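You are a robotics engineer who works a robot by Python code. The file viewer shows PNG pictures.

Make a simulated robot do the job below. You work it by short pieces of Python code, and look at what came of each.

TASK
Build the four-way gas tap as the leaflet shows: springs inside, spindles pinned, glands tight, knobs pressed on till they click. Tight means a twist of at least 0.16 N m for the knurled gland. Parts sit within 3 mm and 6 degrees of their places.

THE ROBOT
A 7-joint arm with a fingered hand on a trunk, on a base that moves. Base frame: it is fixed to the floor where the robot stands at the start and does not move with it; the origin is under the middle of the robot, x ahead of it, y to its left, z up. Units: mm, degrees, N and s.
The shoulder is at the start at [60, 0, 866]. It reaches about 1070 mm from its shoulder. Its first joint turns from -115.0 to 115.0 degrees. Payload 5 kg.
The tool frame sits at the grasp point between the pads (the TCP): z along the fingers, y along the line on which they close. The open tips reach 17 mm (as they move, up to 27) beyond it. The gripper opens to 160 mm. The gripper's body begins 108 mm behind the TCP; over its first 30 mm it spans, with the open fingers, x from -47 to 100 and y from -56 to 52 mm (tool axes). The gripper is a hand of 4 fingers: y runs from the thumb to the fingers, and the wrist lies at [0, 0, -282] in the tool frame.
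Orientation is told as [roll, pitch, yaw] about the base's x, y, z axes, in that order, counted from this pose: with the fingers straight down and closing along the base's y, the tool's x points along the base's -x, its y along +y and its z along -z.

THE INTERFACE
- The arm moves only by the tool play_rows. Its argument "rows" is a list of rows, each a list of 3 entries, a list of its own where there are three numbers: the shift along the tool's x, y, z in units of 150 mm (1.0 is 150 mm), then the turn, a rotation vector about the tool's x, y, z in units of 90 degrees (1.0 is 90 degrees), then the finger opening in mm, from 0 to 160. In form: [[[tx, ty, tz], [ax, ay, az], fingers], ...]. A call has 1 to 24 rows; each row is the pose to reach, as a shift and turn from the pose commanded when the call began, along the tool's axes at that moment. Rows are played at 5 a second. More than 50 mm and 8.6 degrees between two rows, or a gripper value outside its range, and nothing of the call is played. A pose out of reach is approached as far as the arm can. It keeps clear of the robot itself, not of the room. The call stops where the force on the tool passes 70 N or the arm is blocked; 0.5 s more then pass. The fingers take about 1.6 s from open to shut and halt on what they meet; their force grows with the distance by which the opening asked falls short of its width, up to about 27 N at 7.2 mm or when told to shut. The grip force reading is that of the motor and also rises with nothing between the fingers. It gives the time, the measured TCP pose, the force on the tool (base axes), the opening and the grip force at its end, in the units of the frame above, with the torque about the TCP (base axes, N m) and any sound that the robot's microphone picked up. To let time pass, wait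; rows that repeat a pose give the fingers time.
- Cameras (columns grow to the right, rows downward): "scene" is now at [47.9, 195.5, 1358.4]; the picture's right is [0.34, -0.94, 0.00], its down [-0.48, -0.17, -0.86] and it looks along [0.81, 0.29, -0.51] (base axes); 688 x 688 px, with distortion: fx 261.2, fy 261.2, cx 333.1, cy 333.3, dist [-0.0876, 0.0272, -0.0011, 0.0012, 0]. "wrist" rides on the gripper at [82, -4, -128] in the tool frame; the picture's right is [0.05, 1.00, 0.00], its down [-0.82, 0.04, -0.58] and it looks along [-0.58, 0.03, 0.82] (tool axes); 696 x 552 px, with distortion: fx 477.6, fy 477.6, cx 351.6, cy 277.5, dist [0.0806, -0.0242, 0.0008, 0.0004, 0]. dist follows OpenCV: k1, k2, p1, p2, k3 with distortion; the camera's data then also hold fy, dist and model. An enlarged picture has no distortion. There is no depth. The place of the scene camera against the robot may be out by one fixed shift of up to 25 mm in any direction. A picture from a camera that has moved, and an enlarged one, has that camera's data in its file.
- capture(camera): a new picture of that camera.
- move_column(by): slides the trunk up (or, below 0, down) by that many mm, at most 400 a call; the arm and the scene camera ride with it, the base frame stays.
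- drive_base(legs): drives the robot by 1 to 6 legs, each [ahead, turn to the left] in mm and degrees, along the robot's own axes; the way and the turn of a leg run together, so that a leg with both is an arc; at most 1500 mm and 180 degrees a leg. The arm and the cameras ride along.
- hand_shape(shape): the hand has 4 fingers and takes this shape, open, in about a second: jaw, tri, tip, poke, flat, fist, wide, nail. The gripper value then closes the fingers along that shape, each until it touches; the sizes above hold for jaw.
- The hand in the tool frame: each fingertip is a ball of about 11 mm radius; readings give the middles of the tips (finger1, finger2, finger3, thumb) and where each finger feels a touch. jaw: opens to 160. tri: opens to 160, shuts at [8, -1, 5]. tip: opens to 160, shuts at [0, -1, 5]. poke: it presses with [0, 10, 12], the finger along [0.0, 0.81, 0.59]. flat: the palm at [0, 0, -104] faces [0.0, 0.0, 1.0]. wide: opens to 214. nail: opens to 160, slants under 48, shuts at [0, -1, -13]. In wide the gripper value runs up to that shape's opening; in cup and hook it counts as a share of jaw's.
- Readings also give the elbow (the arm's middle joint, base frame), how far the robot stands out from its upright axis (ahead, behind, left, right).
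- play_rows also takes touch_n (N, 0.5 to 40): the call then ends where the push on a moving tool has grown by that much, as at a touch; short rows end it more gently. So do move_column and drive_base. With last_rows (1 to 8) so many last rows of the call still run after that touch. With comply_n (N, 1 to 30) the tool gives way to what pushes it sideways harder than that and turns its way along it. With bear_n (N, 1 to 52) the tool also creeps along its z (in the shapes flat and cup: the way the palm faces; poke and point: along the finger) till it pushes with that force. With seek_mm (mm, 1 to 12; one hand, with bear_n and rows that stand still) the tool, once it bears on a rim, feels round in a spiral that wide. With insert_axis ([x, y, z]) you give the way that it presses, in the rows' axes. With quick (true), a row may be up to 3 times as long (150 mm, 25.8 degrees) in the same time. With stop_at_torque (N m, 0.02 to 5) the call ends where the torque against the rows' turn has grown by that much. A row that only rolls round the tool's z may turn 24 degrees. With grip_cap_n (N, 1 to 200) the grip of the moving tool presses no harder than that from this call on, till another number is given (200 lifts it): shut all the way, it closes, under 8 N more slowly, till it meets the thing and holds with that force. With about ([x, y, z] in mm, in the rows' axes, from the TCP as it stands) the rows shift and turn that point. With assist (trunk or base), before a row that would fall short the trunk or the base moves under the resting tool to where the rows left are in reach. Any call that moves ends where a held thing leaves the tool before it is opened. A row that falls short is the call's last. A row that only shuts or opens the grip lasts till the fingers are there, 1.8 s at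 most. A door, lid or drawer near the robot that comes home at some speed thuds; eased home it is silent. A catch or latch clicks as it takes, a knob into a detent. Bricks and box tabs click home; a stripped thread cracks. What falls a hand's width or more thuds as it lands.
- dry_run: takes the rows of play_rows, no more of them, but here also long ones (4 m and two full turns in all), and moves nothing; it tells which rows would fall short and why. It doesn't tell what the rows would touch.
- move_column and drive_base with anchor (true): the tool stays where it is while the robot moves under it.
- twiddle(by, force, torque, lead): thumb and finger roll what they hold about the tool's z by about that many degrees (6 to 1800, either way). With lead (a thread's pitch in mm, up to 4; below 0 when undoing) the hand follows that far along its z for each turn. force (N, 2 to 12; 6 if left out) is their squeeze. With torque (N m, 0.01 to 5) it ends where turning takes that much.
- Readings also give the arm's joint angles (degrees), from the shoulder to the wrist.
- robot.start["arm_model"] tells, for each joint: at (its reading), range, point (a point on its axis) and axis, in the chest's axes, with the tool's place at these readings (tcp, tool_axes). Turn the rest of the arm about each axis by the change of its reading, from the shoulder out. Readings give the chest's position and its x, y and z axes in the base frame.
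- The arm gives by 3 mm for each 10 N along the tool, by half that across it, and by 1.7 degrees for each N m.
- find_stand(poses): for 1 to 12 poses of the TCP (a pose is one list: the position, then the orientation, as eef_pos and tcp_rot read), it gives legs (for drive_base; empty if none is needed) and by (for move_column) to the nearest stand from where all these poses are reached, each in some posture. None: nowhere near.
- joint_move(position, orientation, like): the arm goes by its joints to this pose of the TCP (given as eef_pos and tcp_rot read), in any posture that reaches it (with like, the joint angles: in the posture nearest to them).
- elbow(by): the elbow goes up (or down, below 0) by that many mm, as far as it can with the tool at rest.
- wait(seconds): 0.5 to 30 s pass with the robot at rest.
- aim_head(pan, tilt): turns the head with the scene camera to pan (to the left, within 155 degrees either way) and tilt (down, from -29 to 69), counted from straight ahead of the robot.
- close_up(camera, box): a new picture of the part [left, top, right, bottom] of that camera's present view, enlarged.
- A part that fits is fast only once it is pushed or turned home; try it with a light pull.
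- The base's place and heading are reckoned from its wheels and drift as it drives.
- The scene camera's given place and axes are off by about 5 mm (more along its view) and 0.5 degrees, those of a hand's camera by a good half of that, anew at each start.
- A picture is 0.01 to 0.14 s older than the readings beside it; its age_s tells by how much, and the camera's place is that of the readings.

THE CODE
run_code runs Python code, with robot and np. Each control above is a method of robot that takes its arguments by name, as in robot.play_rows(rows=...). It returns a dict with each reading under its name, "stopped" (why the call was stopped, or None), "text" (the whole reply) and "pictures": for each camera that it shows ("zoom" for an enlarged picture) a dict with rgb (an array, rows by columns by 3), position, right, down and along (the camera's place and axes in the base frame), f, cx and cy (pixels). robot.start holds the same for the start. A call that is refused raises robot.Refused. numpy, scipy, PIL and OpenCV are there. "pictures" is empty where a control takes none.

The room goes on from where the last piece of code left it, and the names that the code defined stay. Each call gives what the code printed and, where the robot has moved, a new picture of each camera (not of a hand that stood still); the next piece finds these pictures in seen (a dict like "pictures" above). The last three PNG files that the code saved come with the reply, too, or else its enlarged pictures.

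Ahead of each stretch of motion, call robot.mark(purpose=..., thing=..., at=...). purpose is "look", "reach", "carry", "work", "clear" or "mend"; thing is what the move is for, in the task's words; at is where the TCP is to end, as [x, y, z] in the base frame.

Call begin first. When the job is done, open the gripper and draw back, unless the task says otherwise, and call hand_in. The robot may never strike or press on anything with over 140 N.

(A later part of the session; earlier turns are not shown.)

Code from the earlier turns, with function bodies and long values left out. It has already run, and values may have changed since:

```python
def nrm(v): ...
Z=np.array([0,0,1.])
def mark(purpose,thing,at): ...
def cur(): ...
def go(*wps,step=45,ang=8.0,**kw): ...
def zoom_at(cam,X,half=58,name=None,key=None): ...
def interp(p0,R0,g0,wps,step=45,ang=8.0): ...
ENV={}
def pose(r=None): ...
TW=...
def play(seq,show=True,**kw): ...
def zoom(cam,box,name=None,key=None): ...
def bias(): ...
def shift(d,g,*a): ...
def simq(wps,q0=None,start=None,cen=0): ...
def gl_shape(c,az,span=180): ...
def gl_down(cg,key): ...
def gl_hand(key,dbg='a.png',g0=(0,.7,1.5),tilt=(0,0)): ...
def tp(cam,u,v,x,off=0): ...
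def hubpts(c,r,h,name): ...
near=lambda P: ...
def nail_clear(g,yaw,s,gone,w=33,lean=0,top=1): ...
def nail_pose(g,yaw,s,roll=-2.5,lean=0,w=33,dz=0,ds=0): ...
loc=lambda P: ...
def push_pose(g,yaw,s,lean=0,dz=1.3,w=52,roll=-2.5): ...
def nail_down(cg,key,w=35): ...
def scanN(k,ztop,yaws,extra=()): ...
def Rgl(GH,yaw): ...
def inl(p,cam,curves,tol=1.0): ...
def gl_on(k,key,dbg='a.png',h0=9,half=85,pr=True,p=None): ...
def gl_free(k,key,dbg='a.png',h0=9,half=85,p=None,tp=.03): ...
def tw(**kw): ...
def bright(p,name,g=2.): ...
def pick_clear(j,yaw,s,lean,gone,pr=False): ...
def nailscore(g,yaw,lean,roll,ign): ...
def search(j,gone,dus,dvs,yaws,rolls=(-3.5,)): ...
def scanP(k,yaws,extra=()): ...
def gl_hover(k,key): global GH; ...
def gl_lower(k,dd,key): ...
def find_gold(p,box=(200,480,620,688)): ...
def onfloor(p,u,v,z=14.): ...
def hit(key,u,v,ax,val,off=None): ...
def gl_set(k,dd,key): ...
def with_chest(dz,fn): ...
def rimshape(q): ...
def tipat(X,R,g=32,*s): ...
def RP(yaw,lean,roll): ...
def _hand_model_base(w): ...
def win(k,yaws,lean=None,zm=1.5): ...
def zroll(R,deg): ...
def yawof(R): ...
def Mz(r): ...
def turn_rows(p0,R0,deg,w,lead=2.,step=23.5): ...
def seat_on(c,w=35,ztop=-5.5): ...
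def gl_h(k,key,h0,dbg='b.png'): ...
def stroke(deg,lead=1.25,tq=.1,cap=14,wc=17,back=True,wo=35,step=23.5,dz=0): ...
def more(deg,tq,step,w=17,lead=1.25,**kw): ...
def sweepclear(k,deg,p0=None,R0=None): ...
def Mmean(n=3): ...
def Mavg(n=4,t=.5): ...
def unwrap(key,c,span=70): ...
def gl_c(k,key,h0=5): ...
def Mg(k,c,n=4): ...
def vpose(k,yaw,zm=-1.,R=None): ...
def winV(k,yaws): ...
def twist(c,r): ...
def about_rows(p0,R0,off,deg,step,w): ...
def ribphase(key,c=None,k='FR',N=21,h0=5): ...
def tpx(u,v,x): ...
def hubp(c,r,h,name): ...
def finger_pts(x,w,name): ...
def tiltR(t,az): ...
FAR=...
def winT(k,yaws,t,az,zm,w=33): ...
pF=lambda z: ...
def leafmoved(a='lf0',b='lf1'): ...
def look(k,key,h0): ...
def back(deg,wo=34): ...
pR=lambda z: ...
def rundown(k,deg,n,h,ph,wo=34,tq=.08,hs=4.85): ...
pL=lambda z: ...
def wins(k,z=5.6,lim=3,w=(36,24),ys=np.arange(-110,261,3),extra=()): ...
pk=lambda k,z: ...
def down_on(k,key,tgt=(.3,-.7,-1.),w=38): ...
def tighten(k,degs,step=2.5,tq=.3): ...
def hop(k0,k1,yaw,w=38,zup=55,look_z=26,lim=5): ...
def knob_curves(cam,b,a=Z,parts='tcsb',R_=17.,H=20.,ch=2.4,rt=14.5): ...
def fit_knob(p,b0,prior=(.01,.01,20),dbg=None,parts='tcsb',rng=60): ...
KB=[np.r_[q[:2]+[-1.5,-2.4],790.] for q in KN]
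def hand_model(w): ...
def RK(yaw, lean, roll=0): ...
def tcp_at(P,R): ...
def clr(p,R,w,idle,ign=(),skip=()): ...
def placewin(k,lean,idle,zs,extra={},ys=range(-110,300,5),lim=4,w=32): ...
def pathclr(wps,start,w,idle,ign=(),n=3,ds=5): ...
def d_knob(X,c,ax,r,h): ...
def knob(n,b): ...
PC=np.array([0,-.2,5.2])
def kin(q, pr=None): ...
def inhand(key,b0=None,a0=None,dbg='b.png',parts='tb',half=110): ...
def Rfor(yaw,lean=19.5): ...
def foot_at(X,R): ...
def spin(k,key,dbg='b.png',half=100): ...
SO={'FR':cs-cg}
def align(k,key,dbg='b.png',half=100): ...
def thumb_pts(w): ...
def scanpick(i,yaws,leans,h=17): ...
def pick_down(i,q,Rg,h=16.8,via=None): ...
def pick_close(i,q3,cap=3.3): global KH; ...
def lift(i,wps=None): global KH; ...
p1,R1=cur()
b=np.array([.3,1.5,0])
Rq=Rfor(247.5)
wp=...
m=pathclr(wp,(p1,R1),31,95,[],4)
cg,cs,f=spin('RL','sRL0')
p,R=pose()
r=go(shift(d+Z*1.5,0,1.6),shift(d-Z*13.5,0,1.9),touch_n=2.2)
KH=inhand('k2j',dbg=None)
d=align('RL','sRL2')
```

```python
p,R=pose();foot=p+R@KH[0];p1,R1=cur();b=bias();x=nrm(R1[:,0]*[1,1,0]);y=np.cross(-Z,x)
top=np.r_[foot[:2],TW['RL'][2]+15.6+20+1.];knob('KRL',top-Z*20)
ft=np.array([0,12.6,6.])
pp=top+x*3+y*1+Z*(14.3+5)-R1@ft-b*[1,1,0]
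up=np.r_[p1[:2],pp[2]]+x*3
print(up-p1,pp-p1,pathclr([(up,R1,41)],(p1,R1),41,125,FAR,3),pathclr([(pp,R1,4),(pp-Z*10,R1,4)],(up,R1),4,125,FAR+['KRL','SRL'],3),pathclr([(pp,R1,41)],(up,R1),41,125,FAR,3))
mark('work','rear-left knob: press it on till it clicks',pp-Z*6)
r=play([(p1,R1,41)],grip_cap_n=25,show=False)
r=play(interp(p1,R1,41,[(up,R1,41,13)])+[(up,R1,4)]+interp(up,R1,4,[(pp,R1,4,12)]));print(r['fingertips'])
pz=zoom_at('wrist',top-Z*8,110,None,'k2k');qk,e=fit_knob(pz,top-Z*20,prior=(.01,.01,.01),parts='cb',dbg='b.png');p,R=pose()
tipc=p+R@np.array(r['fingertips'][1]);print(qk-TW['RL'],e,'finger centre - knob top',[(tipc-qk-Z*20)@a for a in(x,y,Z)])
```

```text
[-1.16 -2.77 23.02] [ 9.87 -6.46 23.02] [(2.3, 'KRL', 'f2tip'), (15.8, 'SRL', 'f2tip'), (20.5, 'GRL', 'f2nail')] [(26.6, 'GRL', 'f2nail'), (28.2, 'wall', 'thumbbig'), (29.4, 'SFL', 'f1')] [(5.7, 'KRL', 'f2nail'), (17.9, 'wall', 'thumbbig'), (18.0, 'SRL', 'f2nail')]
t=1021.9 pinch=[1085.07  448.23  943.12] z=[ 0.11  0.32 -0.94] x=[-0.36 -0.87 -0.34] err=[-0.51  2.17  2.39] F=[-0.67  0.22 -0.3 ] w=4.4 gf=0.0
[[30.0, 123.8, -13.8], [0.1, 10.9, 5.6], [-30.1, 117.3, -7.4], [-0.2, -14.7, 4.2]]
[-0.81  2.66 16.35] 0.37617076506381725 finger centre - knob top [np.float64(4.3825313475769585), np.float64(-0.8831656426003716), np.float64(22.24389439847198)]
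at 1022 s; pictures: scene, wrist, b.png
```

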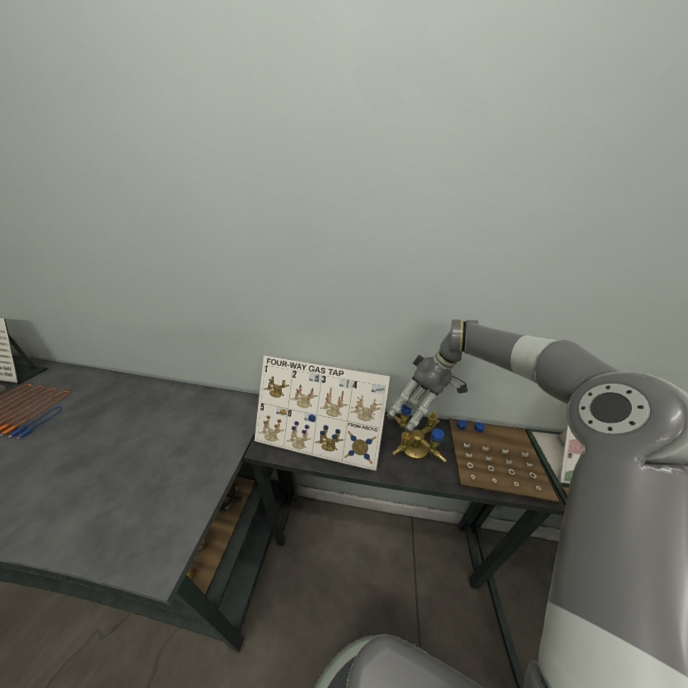

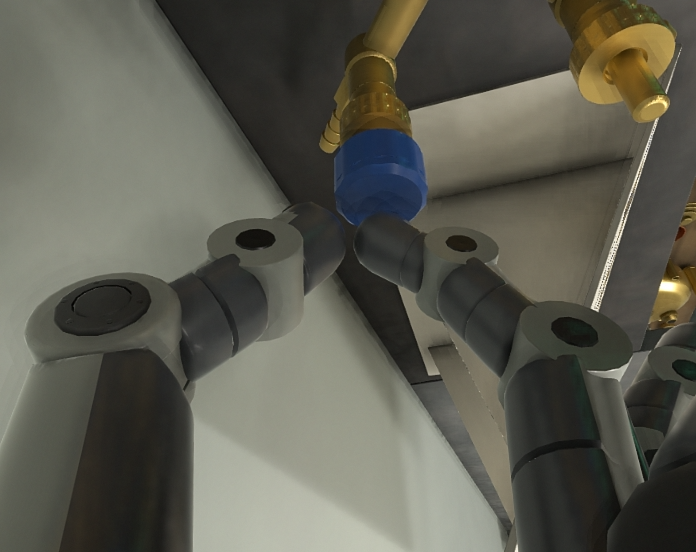

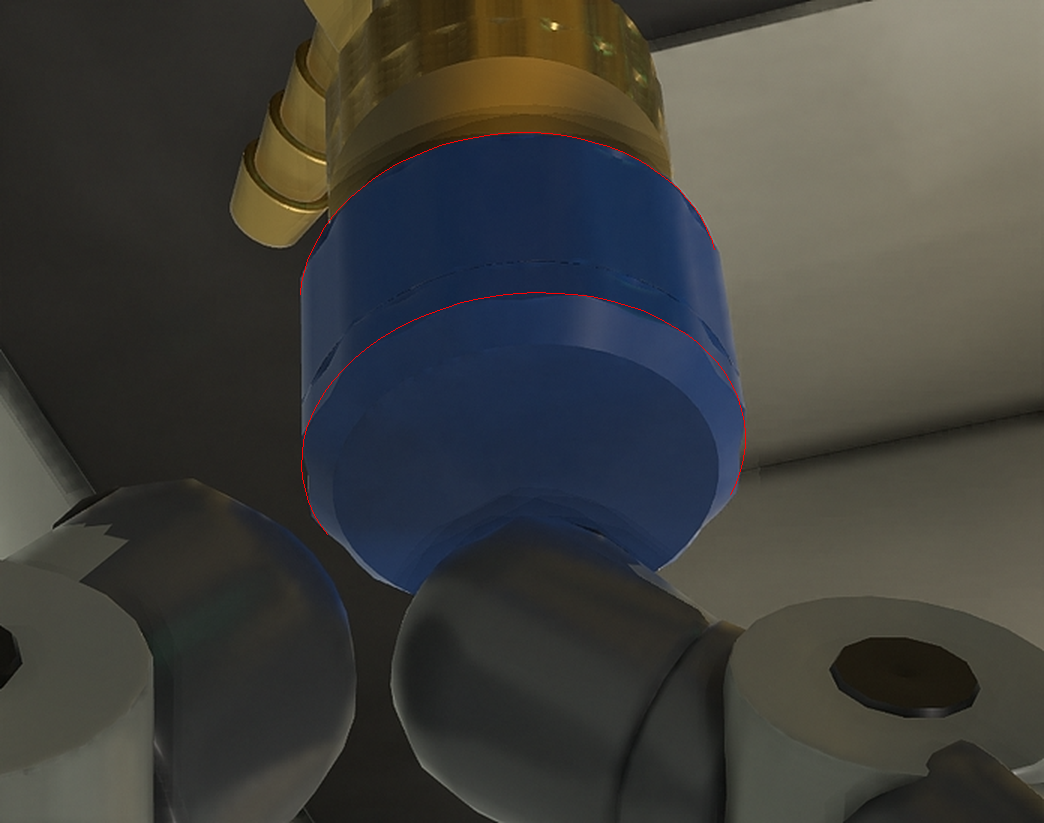

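```python
r=go(shift(-x*1.5-Z*6,4,3),shift(-x*1.5-Z*19,4,1.3),touch_n=12);print(r.get('heard'),r['fingertips'])
pz=zoom_at('wrist',top-Z*8,110,None,'k2l');qk,e=fit_knob(pz,qk,prior=(.01,.01,.01),parts='cb',dbg='b.png');p,R=pose()
tipc=p+R@np.array(r['fingertips'][1]);print(qk-TW['RL'],e,'finger centre - knob top',[(tipc-qk-Z*20)@a for a in(x,y,Z)])
```

```text
t=1024.6 pinch=[1086.27  447.79  935.01] z=[ 0.11  0.32 -0.94] x=[-0.36 -0.87 -0.34] err=[ 0.11  0.34 13.28] F=[0.56 1.08 3.2 ] w=4.3 gf=0.1
   | touch: [-, [5.9, 10.1, 19.0], -, -]
   | heard: snap
   | stopped in row 11: the force on the tool changed by as much as was asked; the commanded pose now lies on the row's line, as far along as the tool got
snap [[29.8, 124.0, -15.0], [0.0, 12.0, 6.0], [-30.8, 121.8, -11.7], [-0.2, -14.7, 4.2]]
[-0.13  1.12 14.38] 0.2512292558209005 finger centre - knob top [np.float64(2.9472507096946483), np.float64(0.18723153425144987), np.float64(15.804883973298388)]
at 1025 s; pictures: scene, wrist, b.png
```

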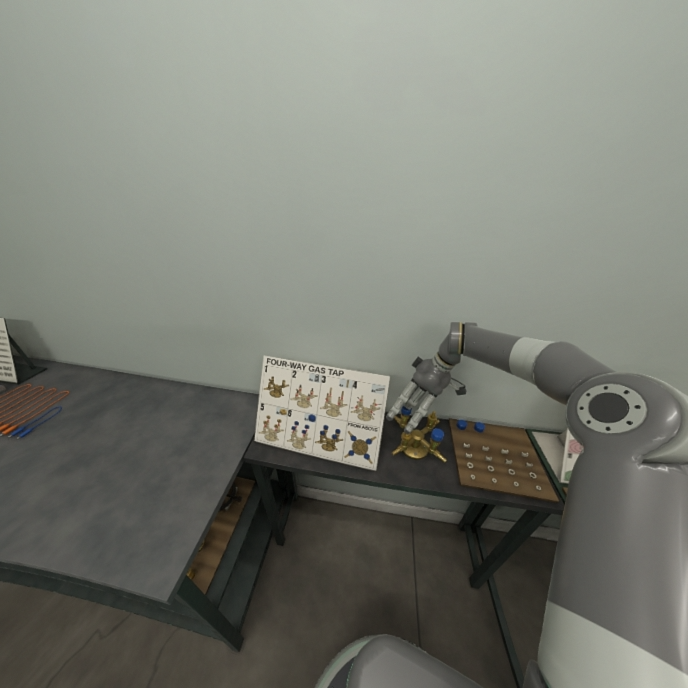

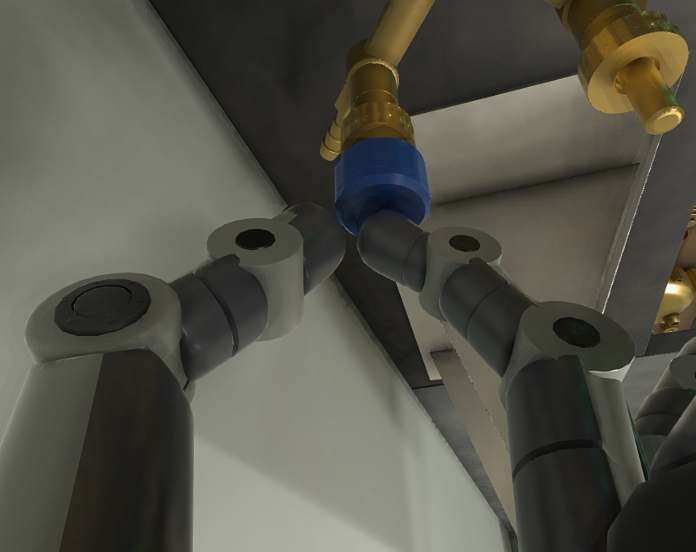

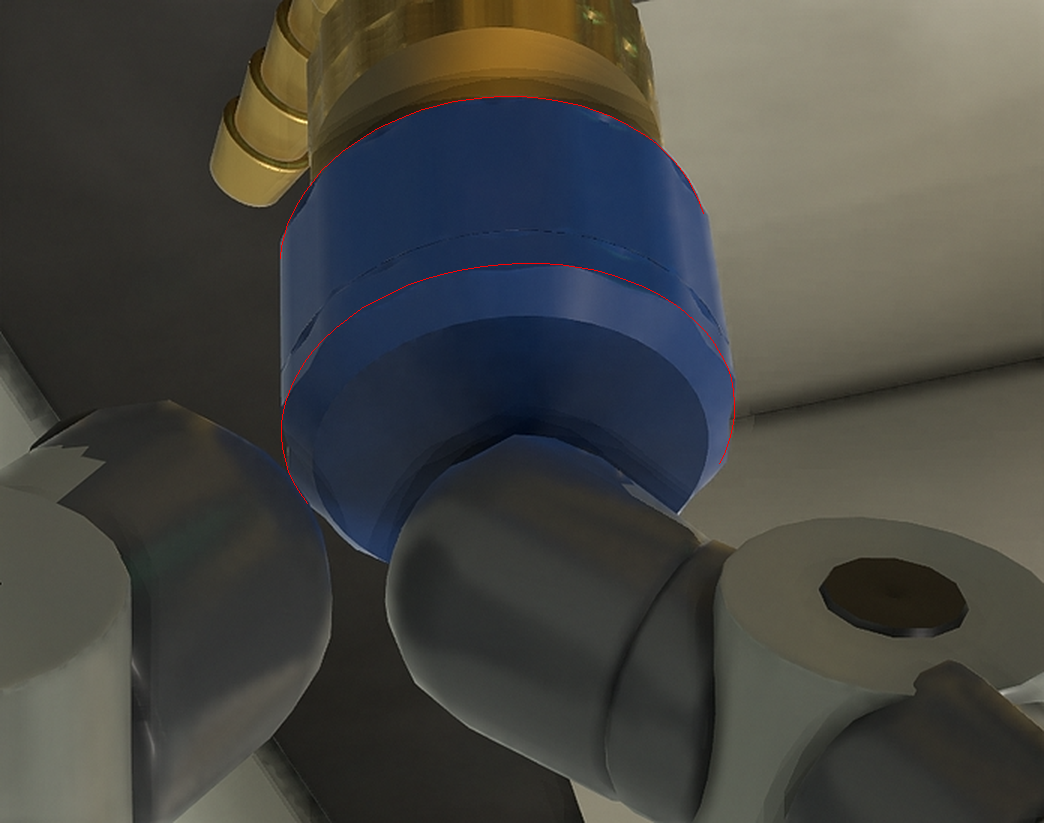

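```python
p1,R1=cur();b=bias();print(b);knob('KRL',TW['RL']+Z*15.4)
g0=tcp_at(qk+Z*17.,R1)-b*[1,1,0];g0[2]=p1[2]+((qk[2]+17.)-(pose()[0]+pose()[1]@PC)[2])+.5
u1=p1+Z*5;u2=np.r_[g0[:2],u1[2]]
print(g0-p1,pathclr([(g0,R1,42)],(u2,R1),42,125,FAR,3),clr(g0,R1,31,107,FAR+['KRL','SRL'])[:2])
mark('work','rear-left knob: light pull to check that it holds',g0)
r=play([(u1,R1,4),(u2,R1,4),(u2,R1,42)],grip_cap_n=25,show=False)
r=go((g0,R1,42,6),touch_n=3)
pz=zoom_at('wrist',qk+Z*10,110,None,'k2m');qk2,e=fit_knob(pz,qk,prior=(.01,.01,.01),parts='tb',dbg='b.png');print(kin(qk2),qk2-TW['RL'])
```

```text
[0.11 0.34 0.46]
[ -9.92   7.48 -18.56] [(3.6, 'KRL', 'thumbtip'), (15.7, 'SRL', 'thumbtip'), (19.7, 'GRL', 'thumbtip')] [(6.6, 'SFL', 'f1'), (10.6, 'leaflet', 'f3')]
t=1027.7 pinch=[1077.14  456.17  915.85] z=[ 0.11  0.32 -0.94] x=[-0.36 -0.87 -0.34] err=[ 0.9   1.25 -0.14] F=[ 0.45 -0.57 -1.  ] w=41.4 gf=0.1
[  1.34  -0.74 -13.96] [ 0.86  0.54 17.31]
at 1028 s; pictures: scene, wrist, b.png
```

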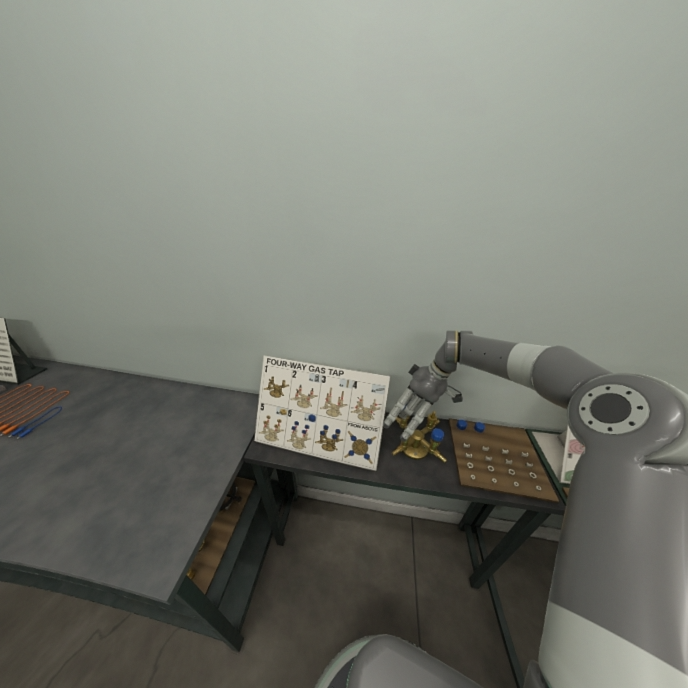

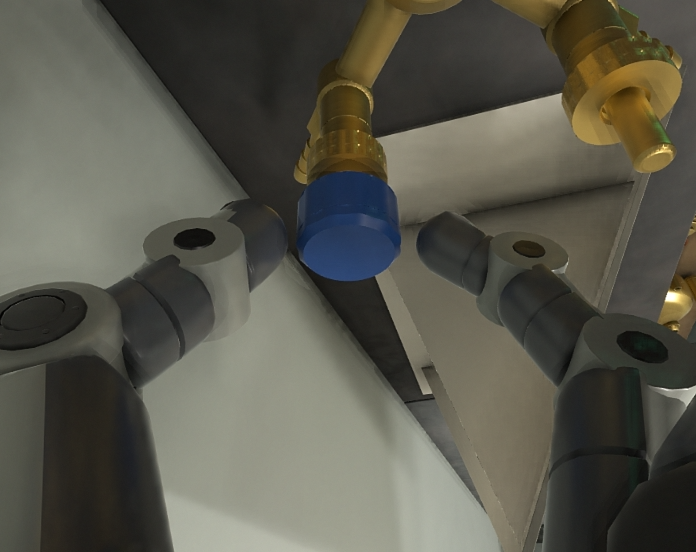

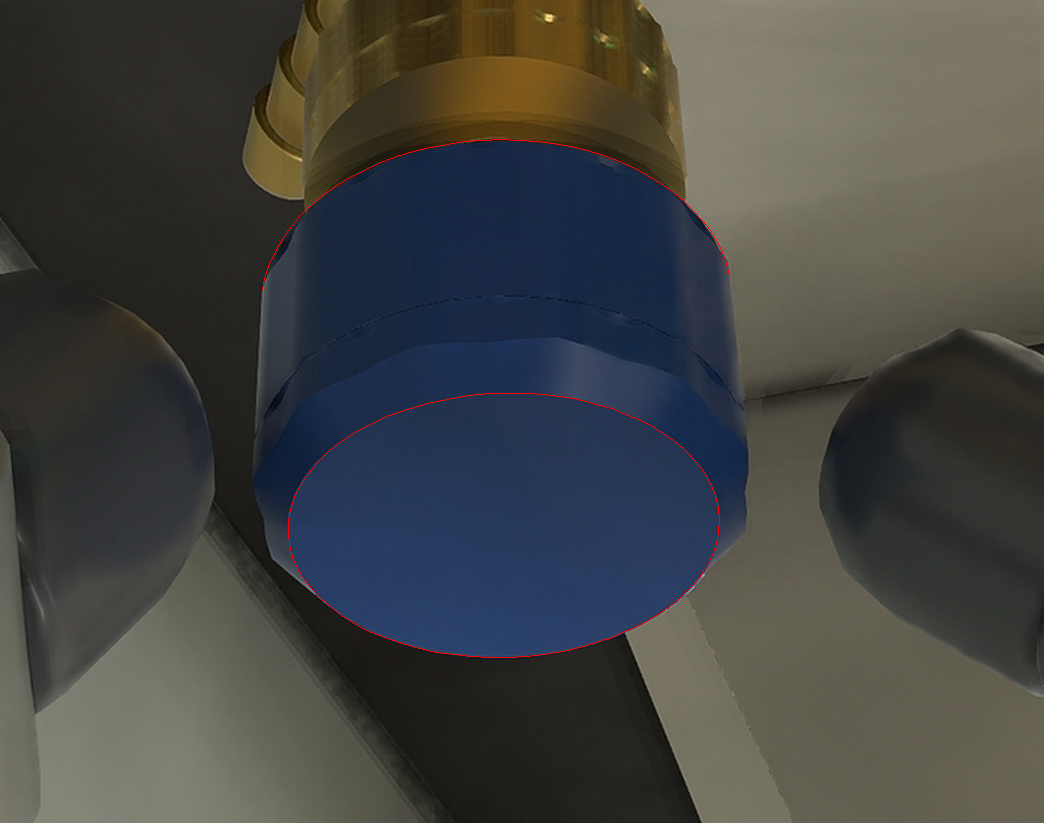

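```python
p1,R1=cur();p1=p1+x*.8+Z*.8
r=play([(p1,R1,42),(p1,R1,0),(p1,R1,0)],grip_cap_n=3.2,show=False);print(r['finger_force'],r['force'],r['touch'],r['fingertips'][0])
r=play([(p1+Z*z,R1,0) for z in(1.2,2.4,3.6,3.6,3.6)],show=False);print(r['force'],r.get('mean force'),r.get('heard'),r['touch'],r['stopped'])
pz=zoom_at('wrist',qk+Z*10,110,None,'k2n');qk3,e=fit_knob(pz,qk2,prior=(.01,.01,.01),parts='tb',dbg='b.png');print(kin(qk3),qk3-TW['RL'])
zoom('scene',[250,345,400,480],None,'lf1');print(leafmoved())
```

```text
3.1 [0.5, -1.0, -0.5] [None, [-0.6, 17.4, 5.5], None, [-0.1, -17.1, 4.3]] [30.3, 114.0, -7.8]
[0.2, -0.3, -4.1] [0.26, -0.09, -3.95] None [None, [1.6, 17.7, 6.8], None, [1.5, -17.2, 5.1]] None
[  0.58   0.17 -17.05] [ 0.63  0.61 15.19]
[0.06 0.21]
at 1031 s; pictures: scene, wrist, b.png
```

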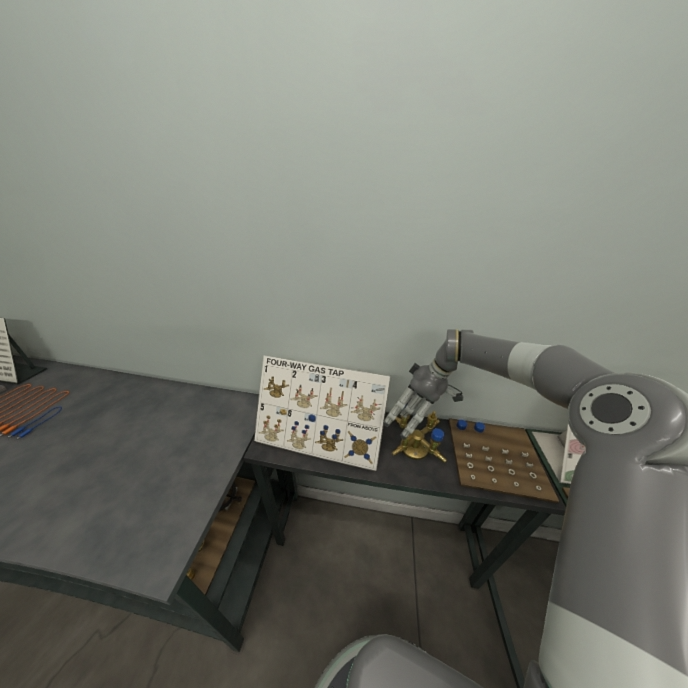

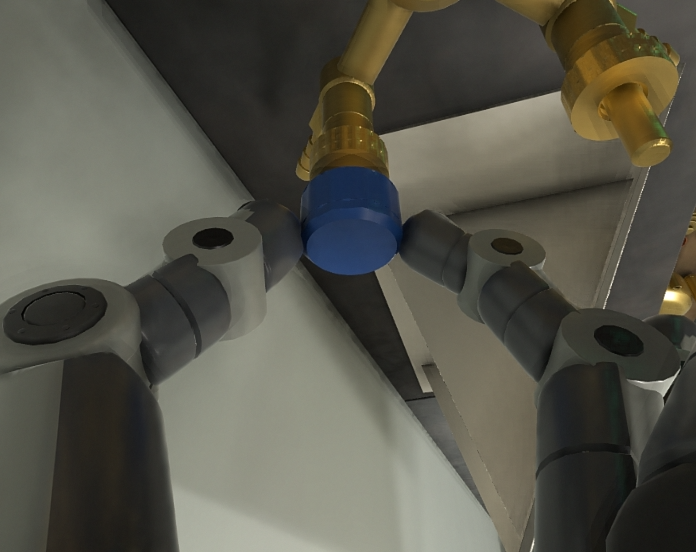

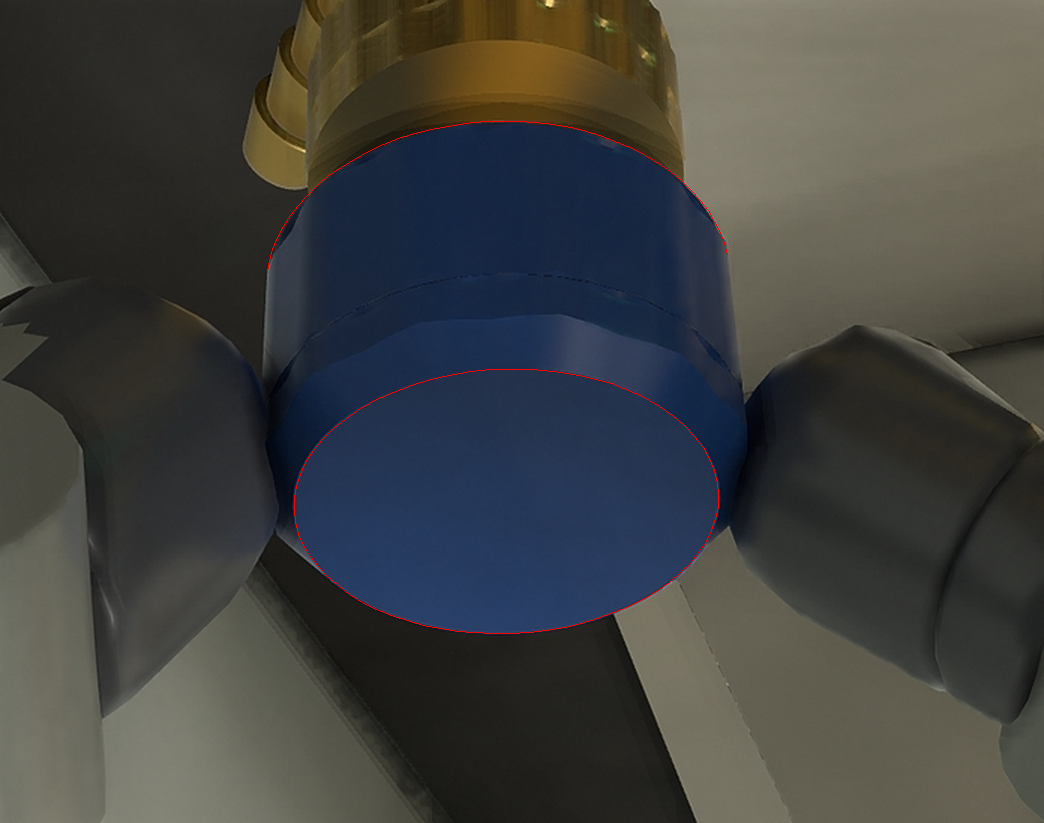

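```python
KB[1]=np.r_[KB[1][:2]+[-1.,1.2],790];KB[0]=np.r_[KB[0][:2]+[-1.,1.2],790];knob('knob1',KB[1]);knob('knob0',KB[0])
print('knob1');scanpick(1,range(194,207,2),(18,19.5,21,22.5))
k1=ENV.pop('knob1');print('knob0');scanpick(0,range(190,203,1),(19.5,21,23,25,27))
for withRR in(0,1):
    if withRR: knob('KRR',TW['RR']+Z*15.5)
    for yaw,lean in((196,22),(195,25)):
        Rg=RK(yaw,lean);pg=tcp_at(KB[0]+Z*17,Rg)
        for d in([-12,-3,36],[-16,-4,36],[-20,-5,36]):
            print(withRR,yaw,lean,d,pathclr([(pg,Rg,40)],(pg+d,Rg),40,125,['knob0'],3))
ENV.pop('KRR');ENV['knob1']=k1
for withFL in(0,1):
    if withFL: knob('KFL',TW['FL']+Z*15.5)
    for lean in(19.5,24):
      for yaw in(219,222,225,228,231):
        R=RK(yaw,lean);print('RR',withFL,lean,yaw,[min(clr(tcp_at(TW['RR']+Z*z,R),R,w,idle,FAR+['SRR','GRR','towRR','pinRR'])[0] for z in(50,40,31)) for idle,w in((95,30),(110,30),(125,41))])
ENV.pop('KFL')
```

```text
knob1
   (6.0, 202, 19.5, (6.0, 'wall', 'box'), (6.0, 'wall', 'box'))
   (6.0, 200, 19.5, (6.0, 'wall', 'box'), (6.0, 'wall', 'box'))
   (5.8, 202, 21, (7.3, 'knob0', 'f2'), (5.8, 'board', 'f1nail'))
   (5.8, 200, 21, (6.2, 'knob0', 'f2'), (5.8, 'board', 'f1nail'))
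   (5.2, 198, 21, (5.2, 'knob0', 'f2'), (5.8, 'board', 'f1nail'))
knob0
   (3.3, 197, 23, (3.3, 'towbRR', 'f1'), (3.7, 'nozRR', 'f3'))
   (3.3, 196, 27, (4.2, 'towbRR', 'f1'), (3.3, 'nozRR', 'f3'))
   (3.3, 195, 27, (3.3, 'towbRR', 'f1'), (5.0, 'nozRR', 'f3'))
   (3.2, 198, 19.5, (3.2, 'towbRR', 'f1'), (3.8, 'nozRR', 'f3'))
   (3.2, 196, 25, (3.2, 'towbRR', 'f1'), (4.4, 'nozRR', 'f3'))
0 196 22 [-12, -3, 36] [(-0.3, 'towbRR', 'f1'), (2.6, 'nutRR', 'f1'), (4.4, 'towRR', 'f1')]
0 196 22 [-16, -4, 36] [(0.0, 'towbRR', 'f1'), (3.9, 'nutRR', 'f1'), (6.1, 'towRR', 'f1')]
0 196 22 [-20, -5, 36] [(0.3, 'towbRR', 'f1'), (4.7, 'nutRR', 'f1'), (6.1, 'GRR', 'f3')]
0 195 25 [-12, -3, 36] [(-1.5, 'towbRR', 'f1'), (1.6, 'nutRR', 'f1'), (3.4, 'towRR', 'f1')]
0 195 25 [-16, -4, 36] [(-1.1, 'towbRR', 'f1'), (2.8, 'nutRR', 'f1'), (5.1, 'towRR', 'f1')]
0 195 25 [-20, -5, 36] [(-0.6, 'towbRR', 'f1'), (4.0, 'nutRR', 'f1'), (6.5, 'nozRR', 'f1')]
1 196 22 [-12, -3, 36] [(-0.3, 'towbRR', 'f1'), (2.6, 'nutRR', 'f1'), (4.4, 'towRR', 'f1')]
1 196 22 [-16, -4, 36] [(0.0, 'towbRR', 'f1'), (3.9, 'nutRR', 'f1'), (6.1, 'towRR', 'f1')]
1 196 22 [-20, -5, 36] [(0.3, 'towbRR', 'f1'), (4.7, 'nutRR', 'f1'), (6.1, 'GRR', 'f3')]
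1 195 25 [-12, -3, 36] [(-1.5, 'towbRR', 'f1'), (1.6, 'nutRR', 'f1'), (3.4, 'towRR', 'f1')]
1 195 25 [-16, -4, 36] [(-1.1, 'towbRR', 'f1'), (2.8, 'nutRR', 'f1'), (5.1, 'towRR', 'f1')]
1 195 25 [-20, -5, 36] [(-0.6, 'towbRR', 'f1'), (4.0, 'nutRR', 'f1'), (6.5, 'nozRR', 'f1')]
RR 0 19.5 219 [(12.4, 'KRL', 'f3'), (7.4, 'SFL', 'f1'), (11.6, 'SFL', 'f1')]
RR 0 19.5 222 [(10.7, 'KFR', 'f1'), (13.1, 'SFL', 'f1'), (17.0, 'SFL', 'f1')]
RR 0 19.5 225 [(6.7, 'KFR', 'f1'), (16.7, 'KFR', 'f1'), (22.8, 'SFL', 'f1')]
RR 0 19.5 228 [(3.5, 'KFR', 'f1'), (13.5, 'KFR', 'f1'), (23.6, 'SFL', 'f3')]
RR 0 19.5 231 [(-0.7, 'KFR', 'f1'), (10.2, 'KFR', 'f1'), (22.6, 'KFR', 'f1')]
RR 0 24 219 [(11.0, 'GFL', 'f1nail'), (7.2, 'SFL', 'f1'), (10.7, 'SFL', 'f1')]
RR 0 24 222 [(8.1, 'KFR', 'f1'), (13.0, 'SFL', 'f1'), (16.5, 'SFL', 'f1')]
RR 0 24 225 [(4.9, 'KFR', 'f1'), (14.0, 'KFR', 'f1'), (22.5, 'SFL', 'f1')]
RR 0 24 228 [(1.0, 'KFR', 'f1'), (10.9, 'KFR', 'f1'), (21.6, 'KFR', 'f1')]
RR 0 24 231 [(-2.2, 'KFR', 'f1'), (7.8, 'KFR', 'f1'), (19.5, 'KFR', 'f1')]
RR 1 19.5 219 [(4.2, 'KFL', 'f1'), (-4.8, 'KFL', 'f1'), (0.3, 'KFL', 'f1')]
RR 1 19.5 222 [(8.3, 'KFL', 'f1'), (1.0, 'KFL', 'f1'), (4.9, 'KFL', 'f1')]
RR 1 19.5 225 [(6.7, 'KFR', 'f1'), (6.9, 'KFL', 'f1'), (9.5, 'KFL', 'f1')]
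RR 1 19.5 228 [(3.5, 'KFR', 'f1'), (6.2, 'KFL', 'f3nail'), (15.5, 'KFL', 'f1')]
RR 1 19.5 231 [(-0.7, 'KFR', 'f1'), (5.2, 'KFL', 'f3nail'), (16.5, 'KFL', 'f3')]
RR 1 24 219 [(3.9, 'KFL', 'f1'), (-4.8, 'KFL', 'f1'), (-1.1, 'KFL', 'f1')]
RR 1 24 222 [(7.9, 'KFL', 'f1'), (1.0, 'KFL', 'f1'), (3.5, 'KFL', 'f1')]
RR 1 24 225 [(4.9, 'KFR', 'f1'), (6.9, 'KFL', 'f1'), (9.3, 'KFL', 'f1')]
RR 1 24 228 [(1.0, 'KFR', 'f1'), (7.1, 'KFL', 'f3nail'), (15.6, 'KFL', 'f1')]
RR 1 24 231 [(-2.2, 'KFR', 'f1'), (7.0, 'KFL', 'f3nail'), (18.0, 'KFL', 'f3')]
at 1031 s; pictures: none, as the robot has not moved
```

```python
Rg=RK(201,20);pg=tcp_at(KB[1]+Z*17,Rg);pa=tcp_at(KB[1]+[-11,-4,17+36],Rg)
p1,R1=cur()
wp=[(p1-R1[:,2]*14,R1,41,14),(p1-R1[:,2]*40+Z*4,R1,41,28),(np.array([1074,350,968]),RK(236,20),40),(np.array([1090,225,950]),RK(214,20),40),(np.array([1112,168,890]),RK(203,20),40),(pa,Rg,40,25)]
m=pathclr(wp,(p1,R1),41,125,['KRL'],5);print(m,pathclr(wp,(p1,R1),41,125,[],1));print(pathclr([(pg,Rg,40)],(pa,Rg),40,125,[],5));print(simq(wp)[0][-1].round())
assert m[0][0]>9
mark('clear','rear-left knob',wp[1][0])
r=play([(p1,R1,41)],grip_cap_n=25,show=False);print(r['force'],r.get('heard'))
mark('reach','knob',pg)
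r=go(*wp);print(r.get('heard'))
pz=zoom_at('wrist',KB[1]+Z*10,110,None,'k1b');q,e=fit_knob(pz,KB[1],prior=(.01,.01,.01),dbg='b.png');print(q,e,KB[1],kin(q))
```

```text
[(15.8, 'SRL', 'thumbtip'), (18.3, 'wall', 'box'), (22.8, 'GRL', 'f2nail'), (24.8, 'knob1', 'f2nail'), (29.1, 'SFL', 'f2hub')] [(3.1, 'KRL', 'thumbtip')]
[(2.8, 'knob1', 'f2tip'), (6.6, 'knob0', 'f2'), (7.3, 'wall', 'box'), (17.6, 'board', 'f1'), (19.6, 'nozRR', 'f3')]
[  31.   53.   29.   72.  -24.   52. -143.]
[-0.4, -0.5, 0.5] None
t=1035.5 pinch=[1128.95  171.2   840.21] z=[ 0.31  0.14 -0.94] x=[-0.88 -0.33 -0.34] err=[-0.59  1.81 -2.77] F=[-1.1  -0.48  0.5 ] w=39.6 gf=0.0
None
[1138.86  175.01  789.27] 0.514656820555862 [1140.37  173.83  790.  ] [-10.61  -0.58 -50.96]
at 1035 s; pictures: scene, wrist, b.png
```

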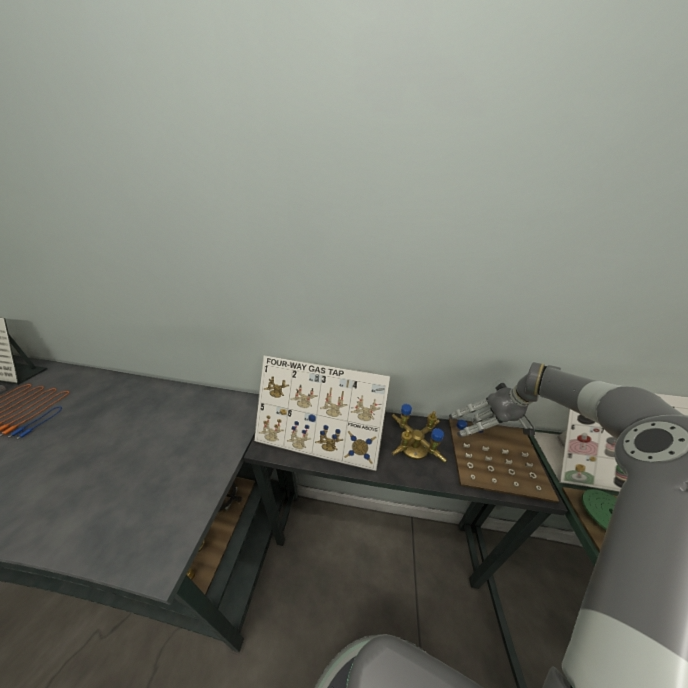

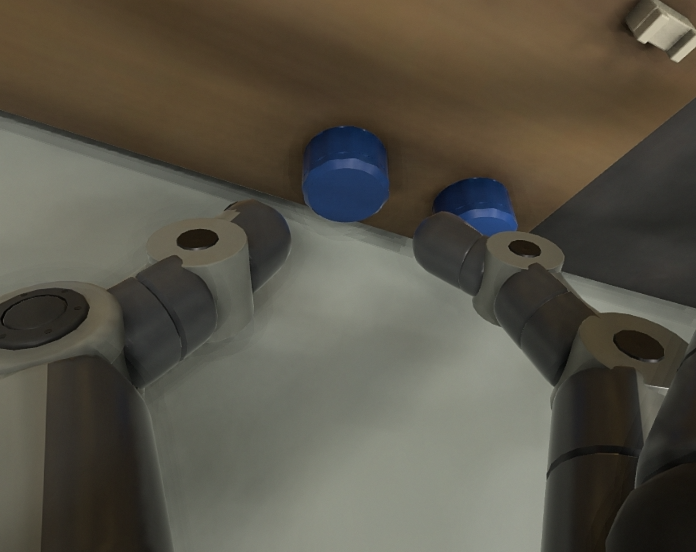

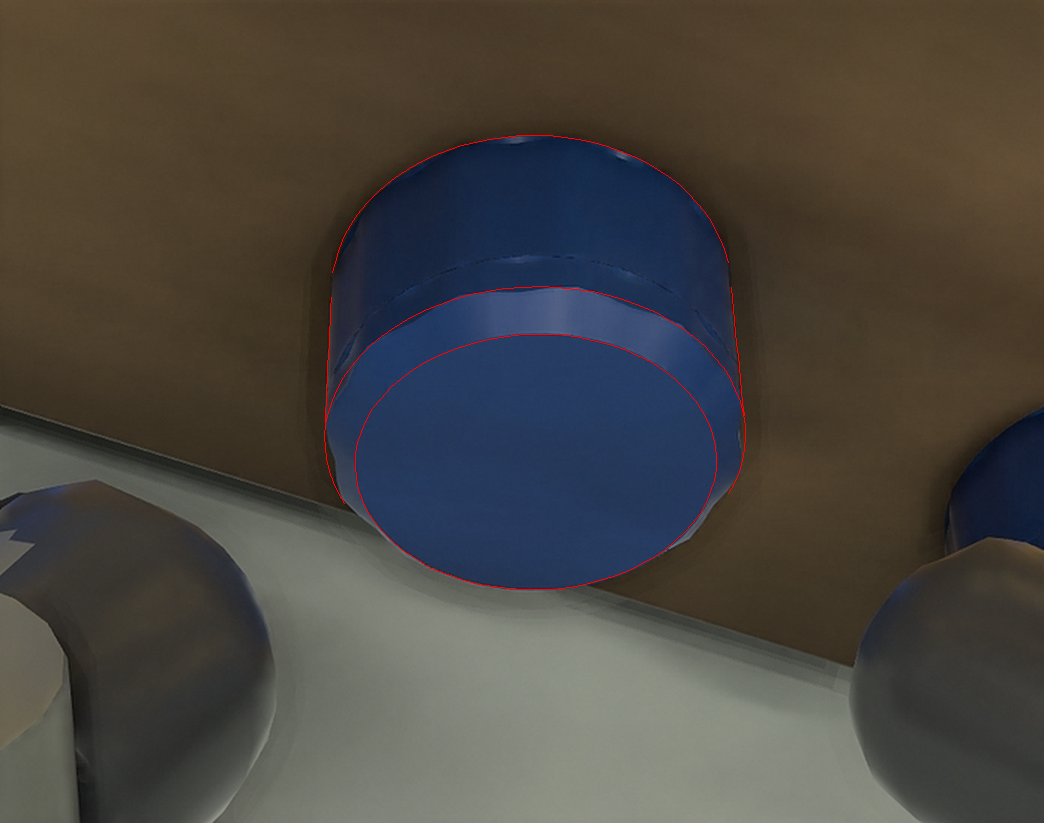

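```python
r,q3=pick_down(1,q-nrm(Rg[:,0]*[1,1,0])*.3,Rg,h=16.3);k_=kin(q3)
if abs(k_[0])<1.5 and abs(k_[1])<1.8 and k_[2]>-17.7: r=pick_close(1,q3)
```

```text
t=1038.0 pinch=[1139.34  173.96  806.64] z=[ 0.31  0.14 -0.94] x=[-0.88 -0.33 -0.34] err=[-0.1   1.26 -1.69] F=[-0.25 -0.13  1.1 ] w=38.6 gf=0.1
   | touch: [-, -, -, [7.9, -35.9, 18.9]]
   | stopped in row 7: the force on the tool changed by as much as was asked; the commanded pose now lies on the row's line, as far along as the tool got
[1139.46  174.23  789.79] 0.3 [ -0.21  -0.29 -16.87] [None, None, None, [7.9, -35.9, 18.9]]
29.6 3.0 [1.5, -1.4, 3.0] [[30.2, 112.1, -3.8], [-0.1, 25.3, 5.8], [-30.5, 113.0, -6.1], [-0.2, -27.2, 4.1]] [None, [-0.1, 16.0, 5.6], None, [3.0, -24.4, 11.4]] None
knob foot [1140.36  173.84  788.51] axis [-0.2 -0.3] | in tool [ 5.43 -0.79 21.1 ] [-0.34  0.03 -0.94] moved [ 0.8 -0.5 -1.3 -0.3 -0.2] res 0.24
[ -0.38  -0.06 -16.8 ]
at 1039 s; pictures: scene, wrist, b.png
```

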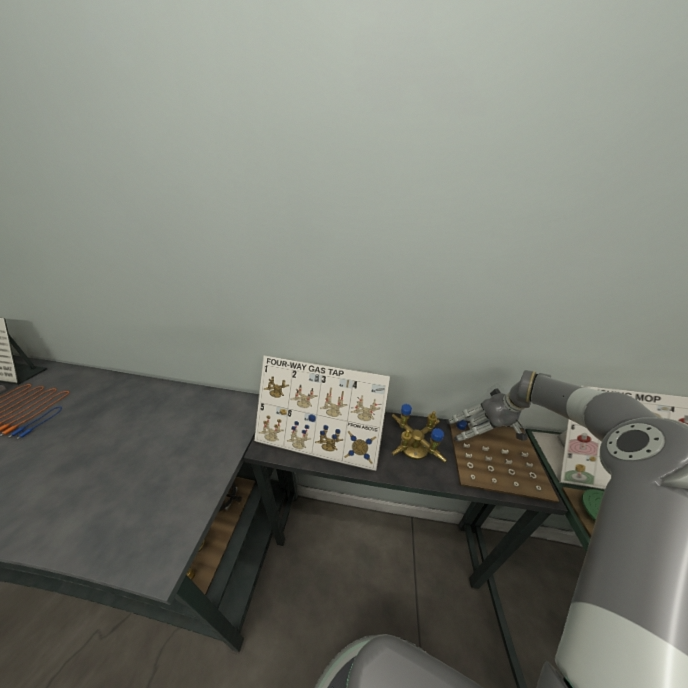

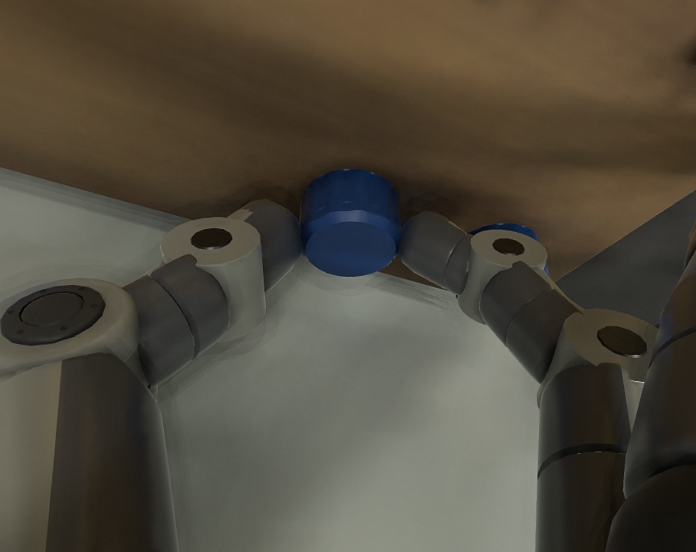

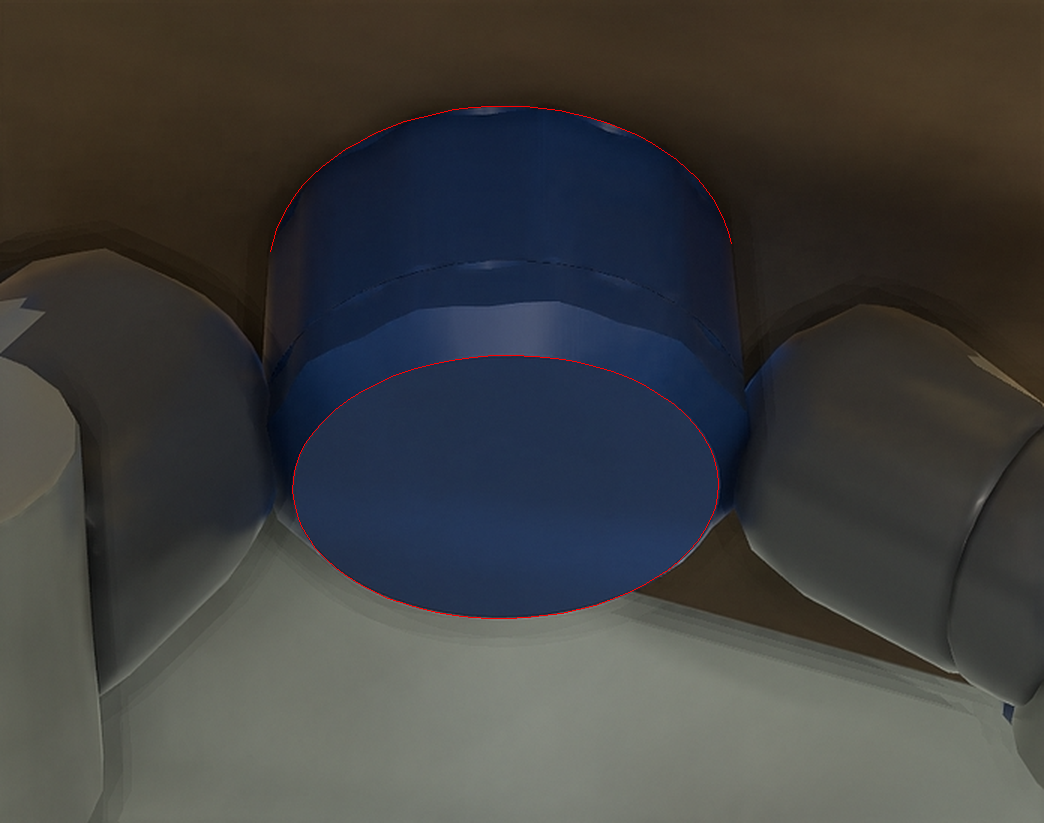

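```python
mark('carry','knob',tcp_at(TW['RR']+Z*33,RK(222,20)))
r=lift(1)
Rq=Rfor(222,20);p1,R1=cur();b=np.array([.3,1.2,0])
wp=[(np.array([1112,185,900]),RK(205,20),0,30),(np.array([1090,260,965]),RK(215,20),0,35),(foot_at(TW['RR']+[3,-22,29.5+36],Rq)-b,Rq,0,28),(foot_at(TW['RR']+Z*(29.5+26),Rq)-b,Rq,0,12)]
m=pathclr(wp,(p1,R1),31,95,[],4);print(m,pathclr(wp,(p1,R1),31,110,[],2),simq(wp)[0][-1].round())
```

```text
[(6.4, 'board', 'f1nail'), (8.0, 'crB0', 'f1'), (8.4, 'wall', 'box')]
t=1040.8 pinch=[1126.3   169.11  849.21] z=[ 0.31  0.14 -0.94] x=[-0.88 -0.33 -0.34] err=[-0.08  1.44 -1.12] F=[-0.41 -0.29 -0.2 ] w=29.2 gf=2.6
   | touch: [-, [-0.4, 16.7, 6.7], -, [-0.1, -17.8, 4.9]]
[[30.2, 112.1, -3.8], [-0.3, 26.3, 6.7], [-29.8, 109.1, -3.5], [-0.2, -27.2, 4.1]]
knob foot [1126.38  170.03  832.25] axis [-0.3  0.2] | in tool [ 5.46 -0.49 21.28] [-0.34  0.04 -0.94] moved [-0.2  0.5 -0.2  0.   0.8] res 0.25
[(21.5, 'wall', 'box'), (23.4, 'KFR', 'f1nail'), (27.9, 'crB0', 'f1nail'), (31.2, 'SFR', 'f1nail')] [(21.5, 'wall', 'box'), (30.5, 'KFR', 'f1nail')] [  29.   38.   42.   87.  -26.   60. -148.]
at 1041 s; pictures: scene, wrist, b.png
```

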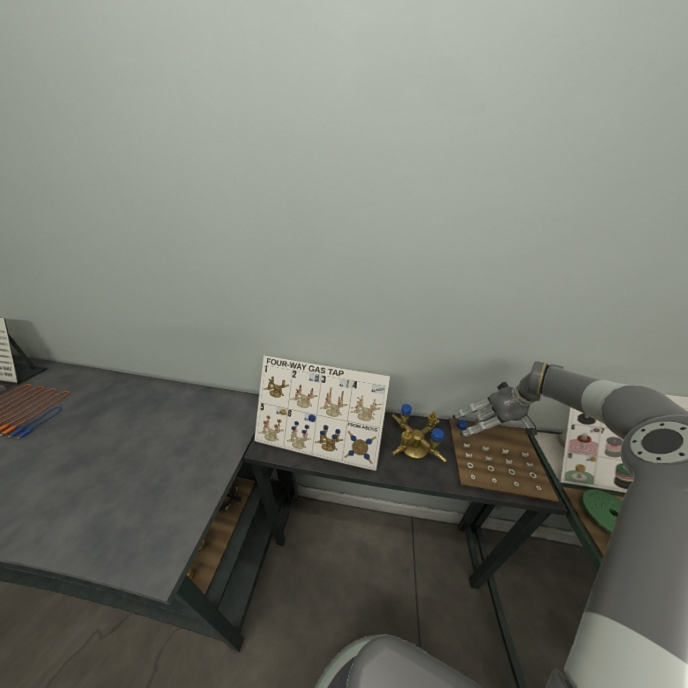

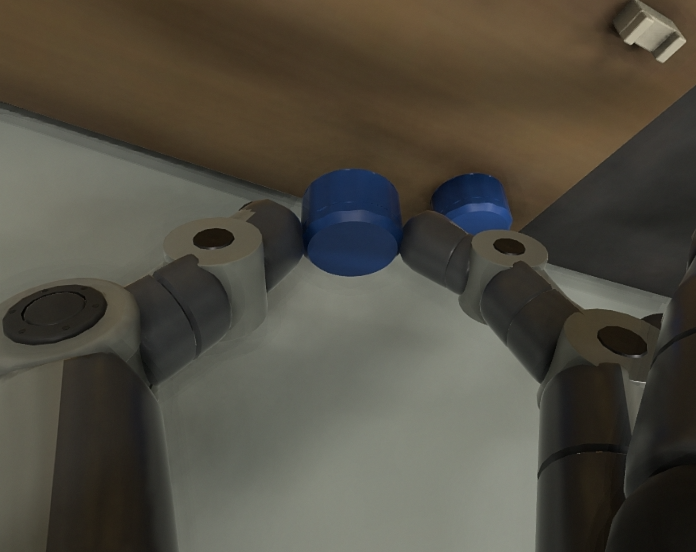

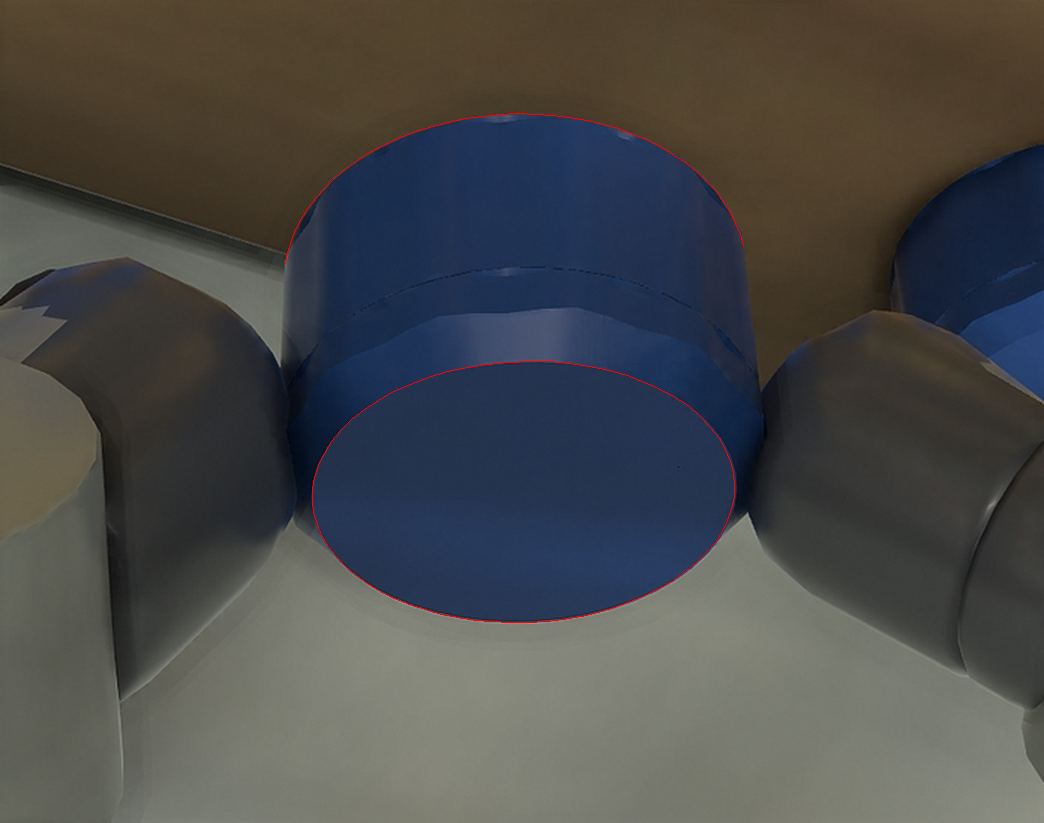

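```python
r=go(*wp,grip_cap_n=7);print(r['fingertips'],r['joint angles'])
KH=inhand('k1h',dbg=None);cg,cs,f=spin('RR','sRR0')
```

```text
t=1043.4 pinch=[1076.23  365.99  955.03] z=[ 0.23  0.25 -0.94] x=[-0.7  -0.62 -0.34] err=[ 0.28  1.42 -2.02] F=[-0.07  0.76 -0.1 ] w=29.3 gf=3.6
   | touch: [-, [0.2, 17.4, 6.3], -, [0.0, -17.4, 5.5]]
[[30.1, 109.6, -3.0], [-0.3, 26.3, 6.7], [-29.8, 109.1, -3.5], [-0.2, -27.2, 4.1]] [29.4, 38.3, 42.1, 86.9, -26.2, 59.7, -148.0]
knob foot [1075.89  366.97  938.15] axis [ 0.3 -0.6] | in tool [ 5.41 -0.58 21.23] [-0.34  0.04 -0.94] moved [ 0.1 -0.1  0.1 -0.  -0.1] res 0.27
gland-TW [0.25 1.56 4.67] 0.22 spindle top-gland [ 0.01 -1.02 24.6 ] 0.53 | spindle top - knob foot [  0.27   0.21 -24.28]
at 1043 s; pictures: scene, wrist, b.png
```

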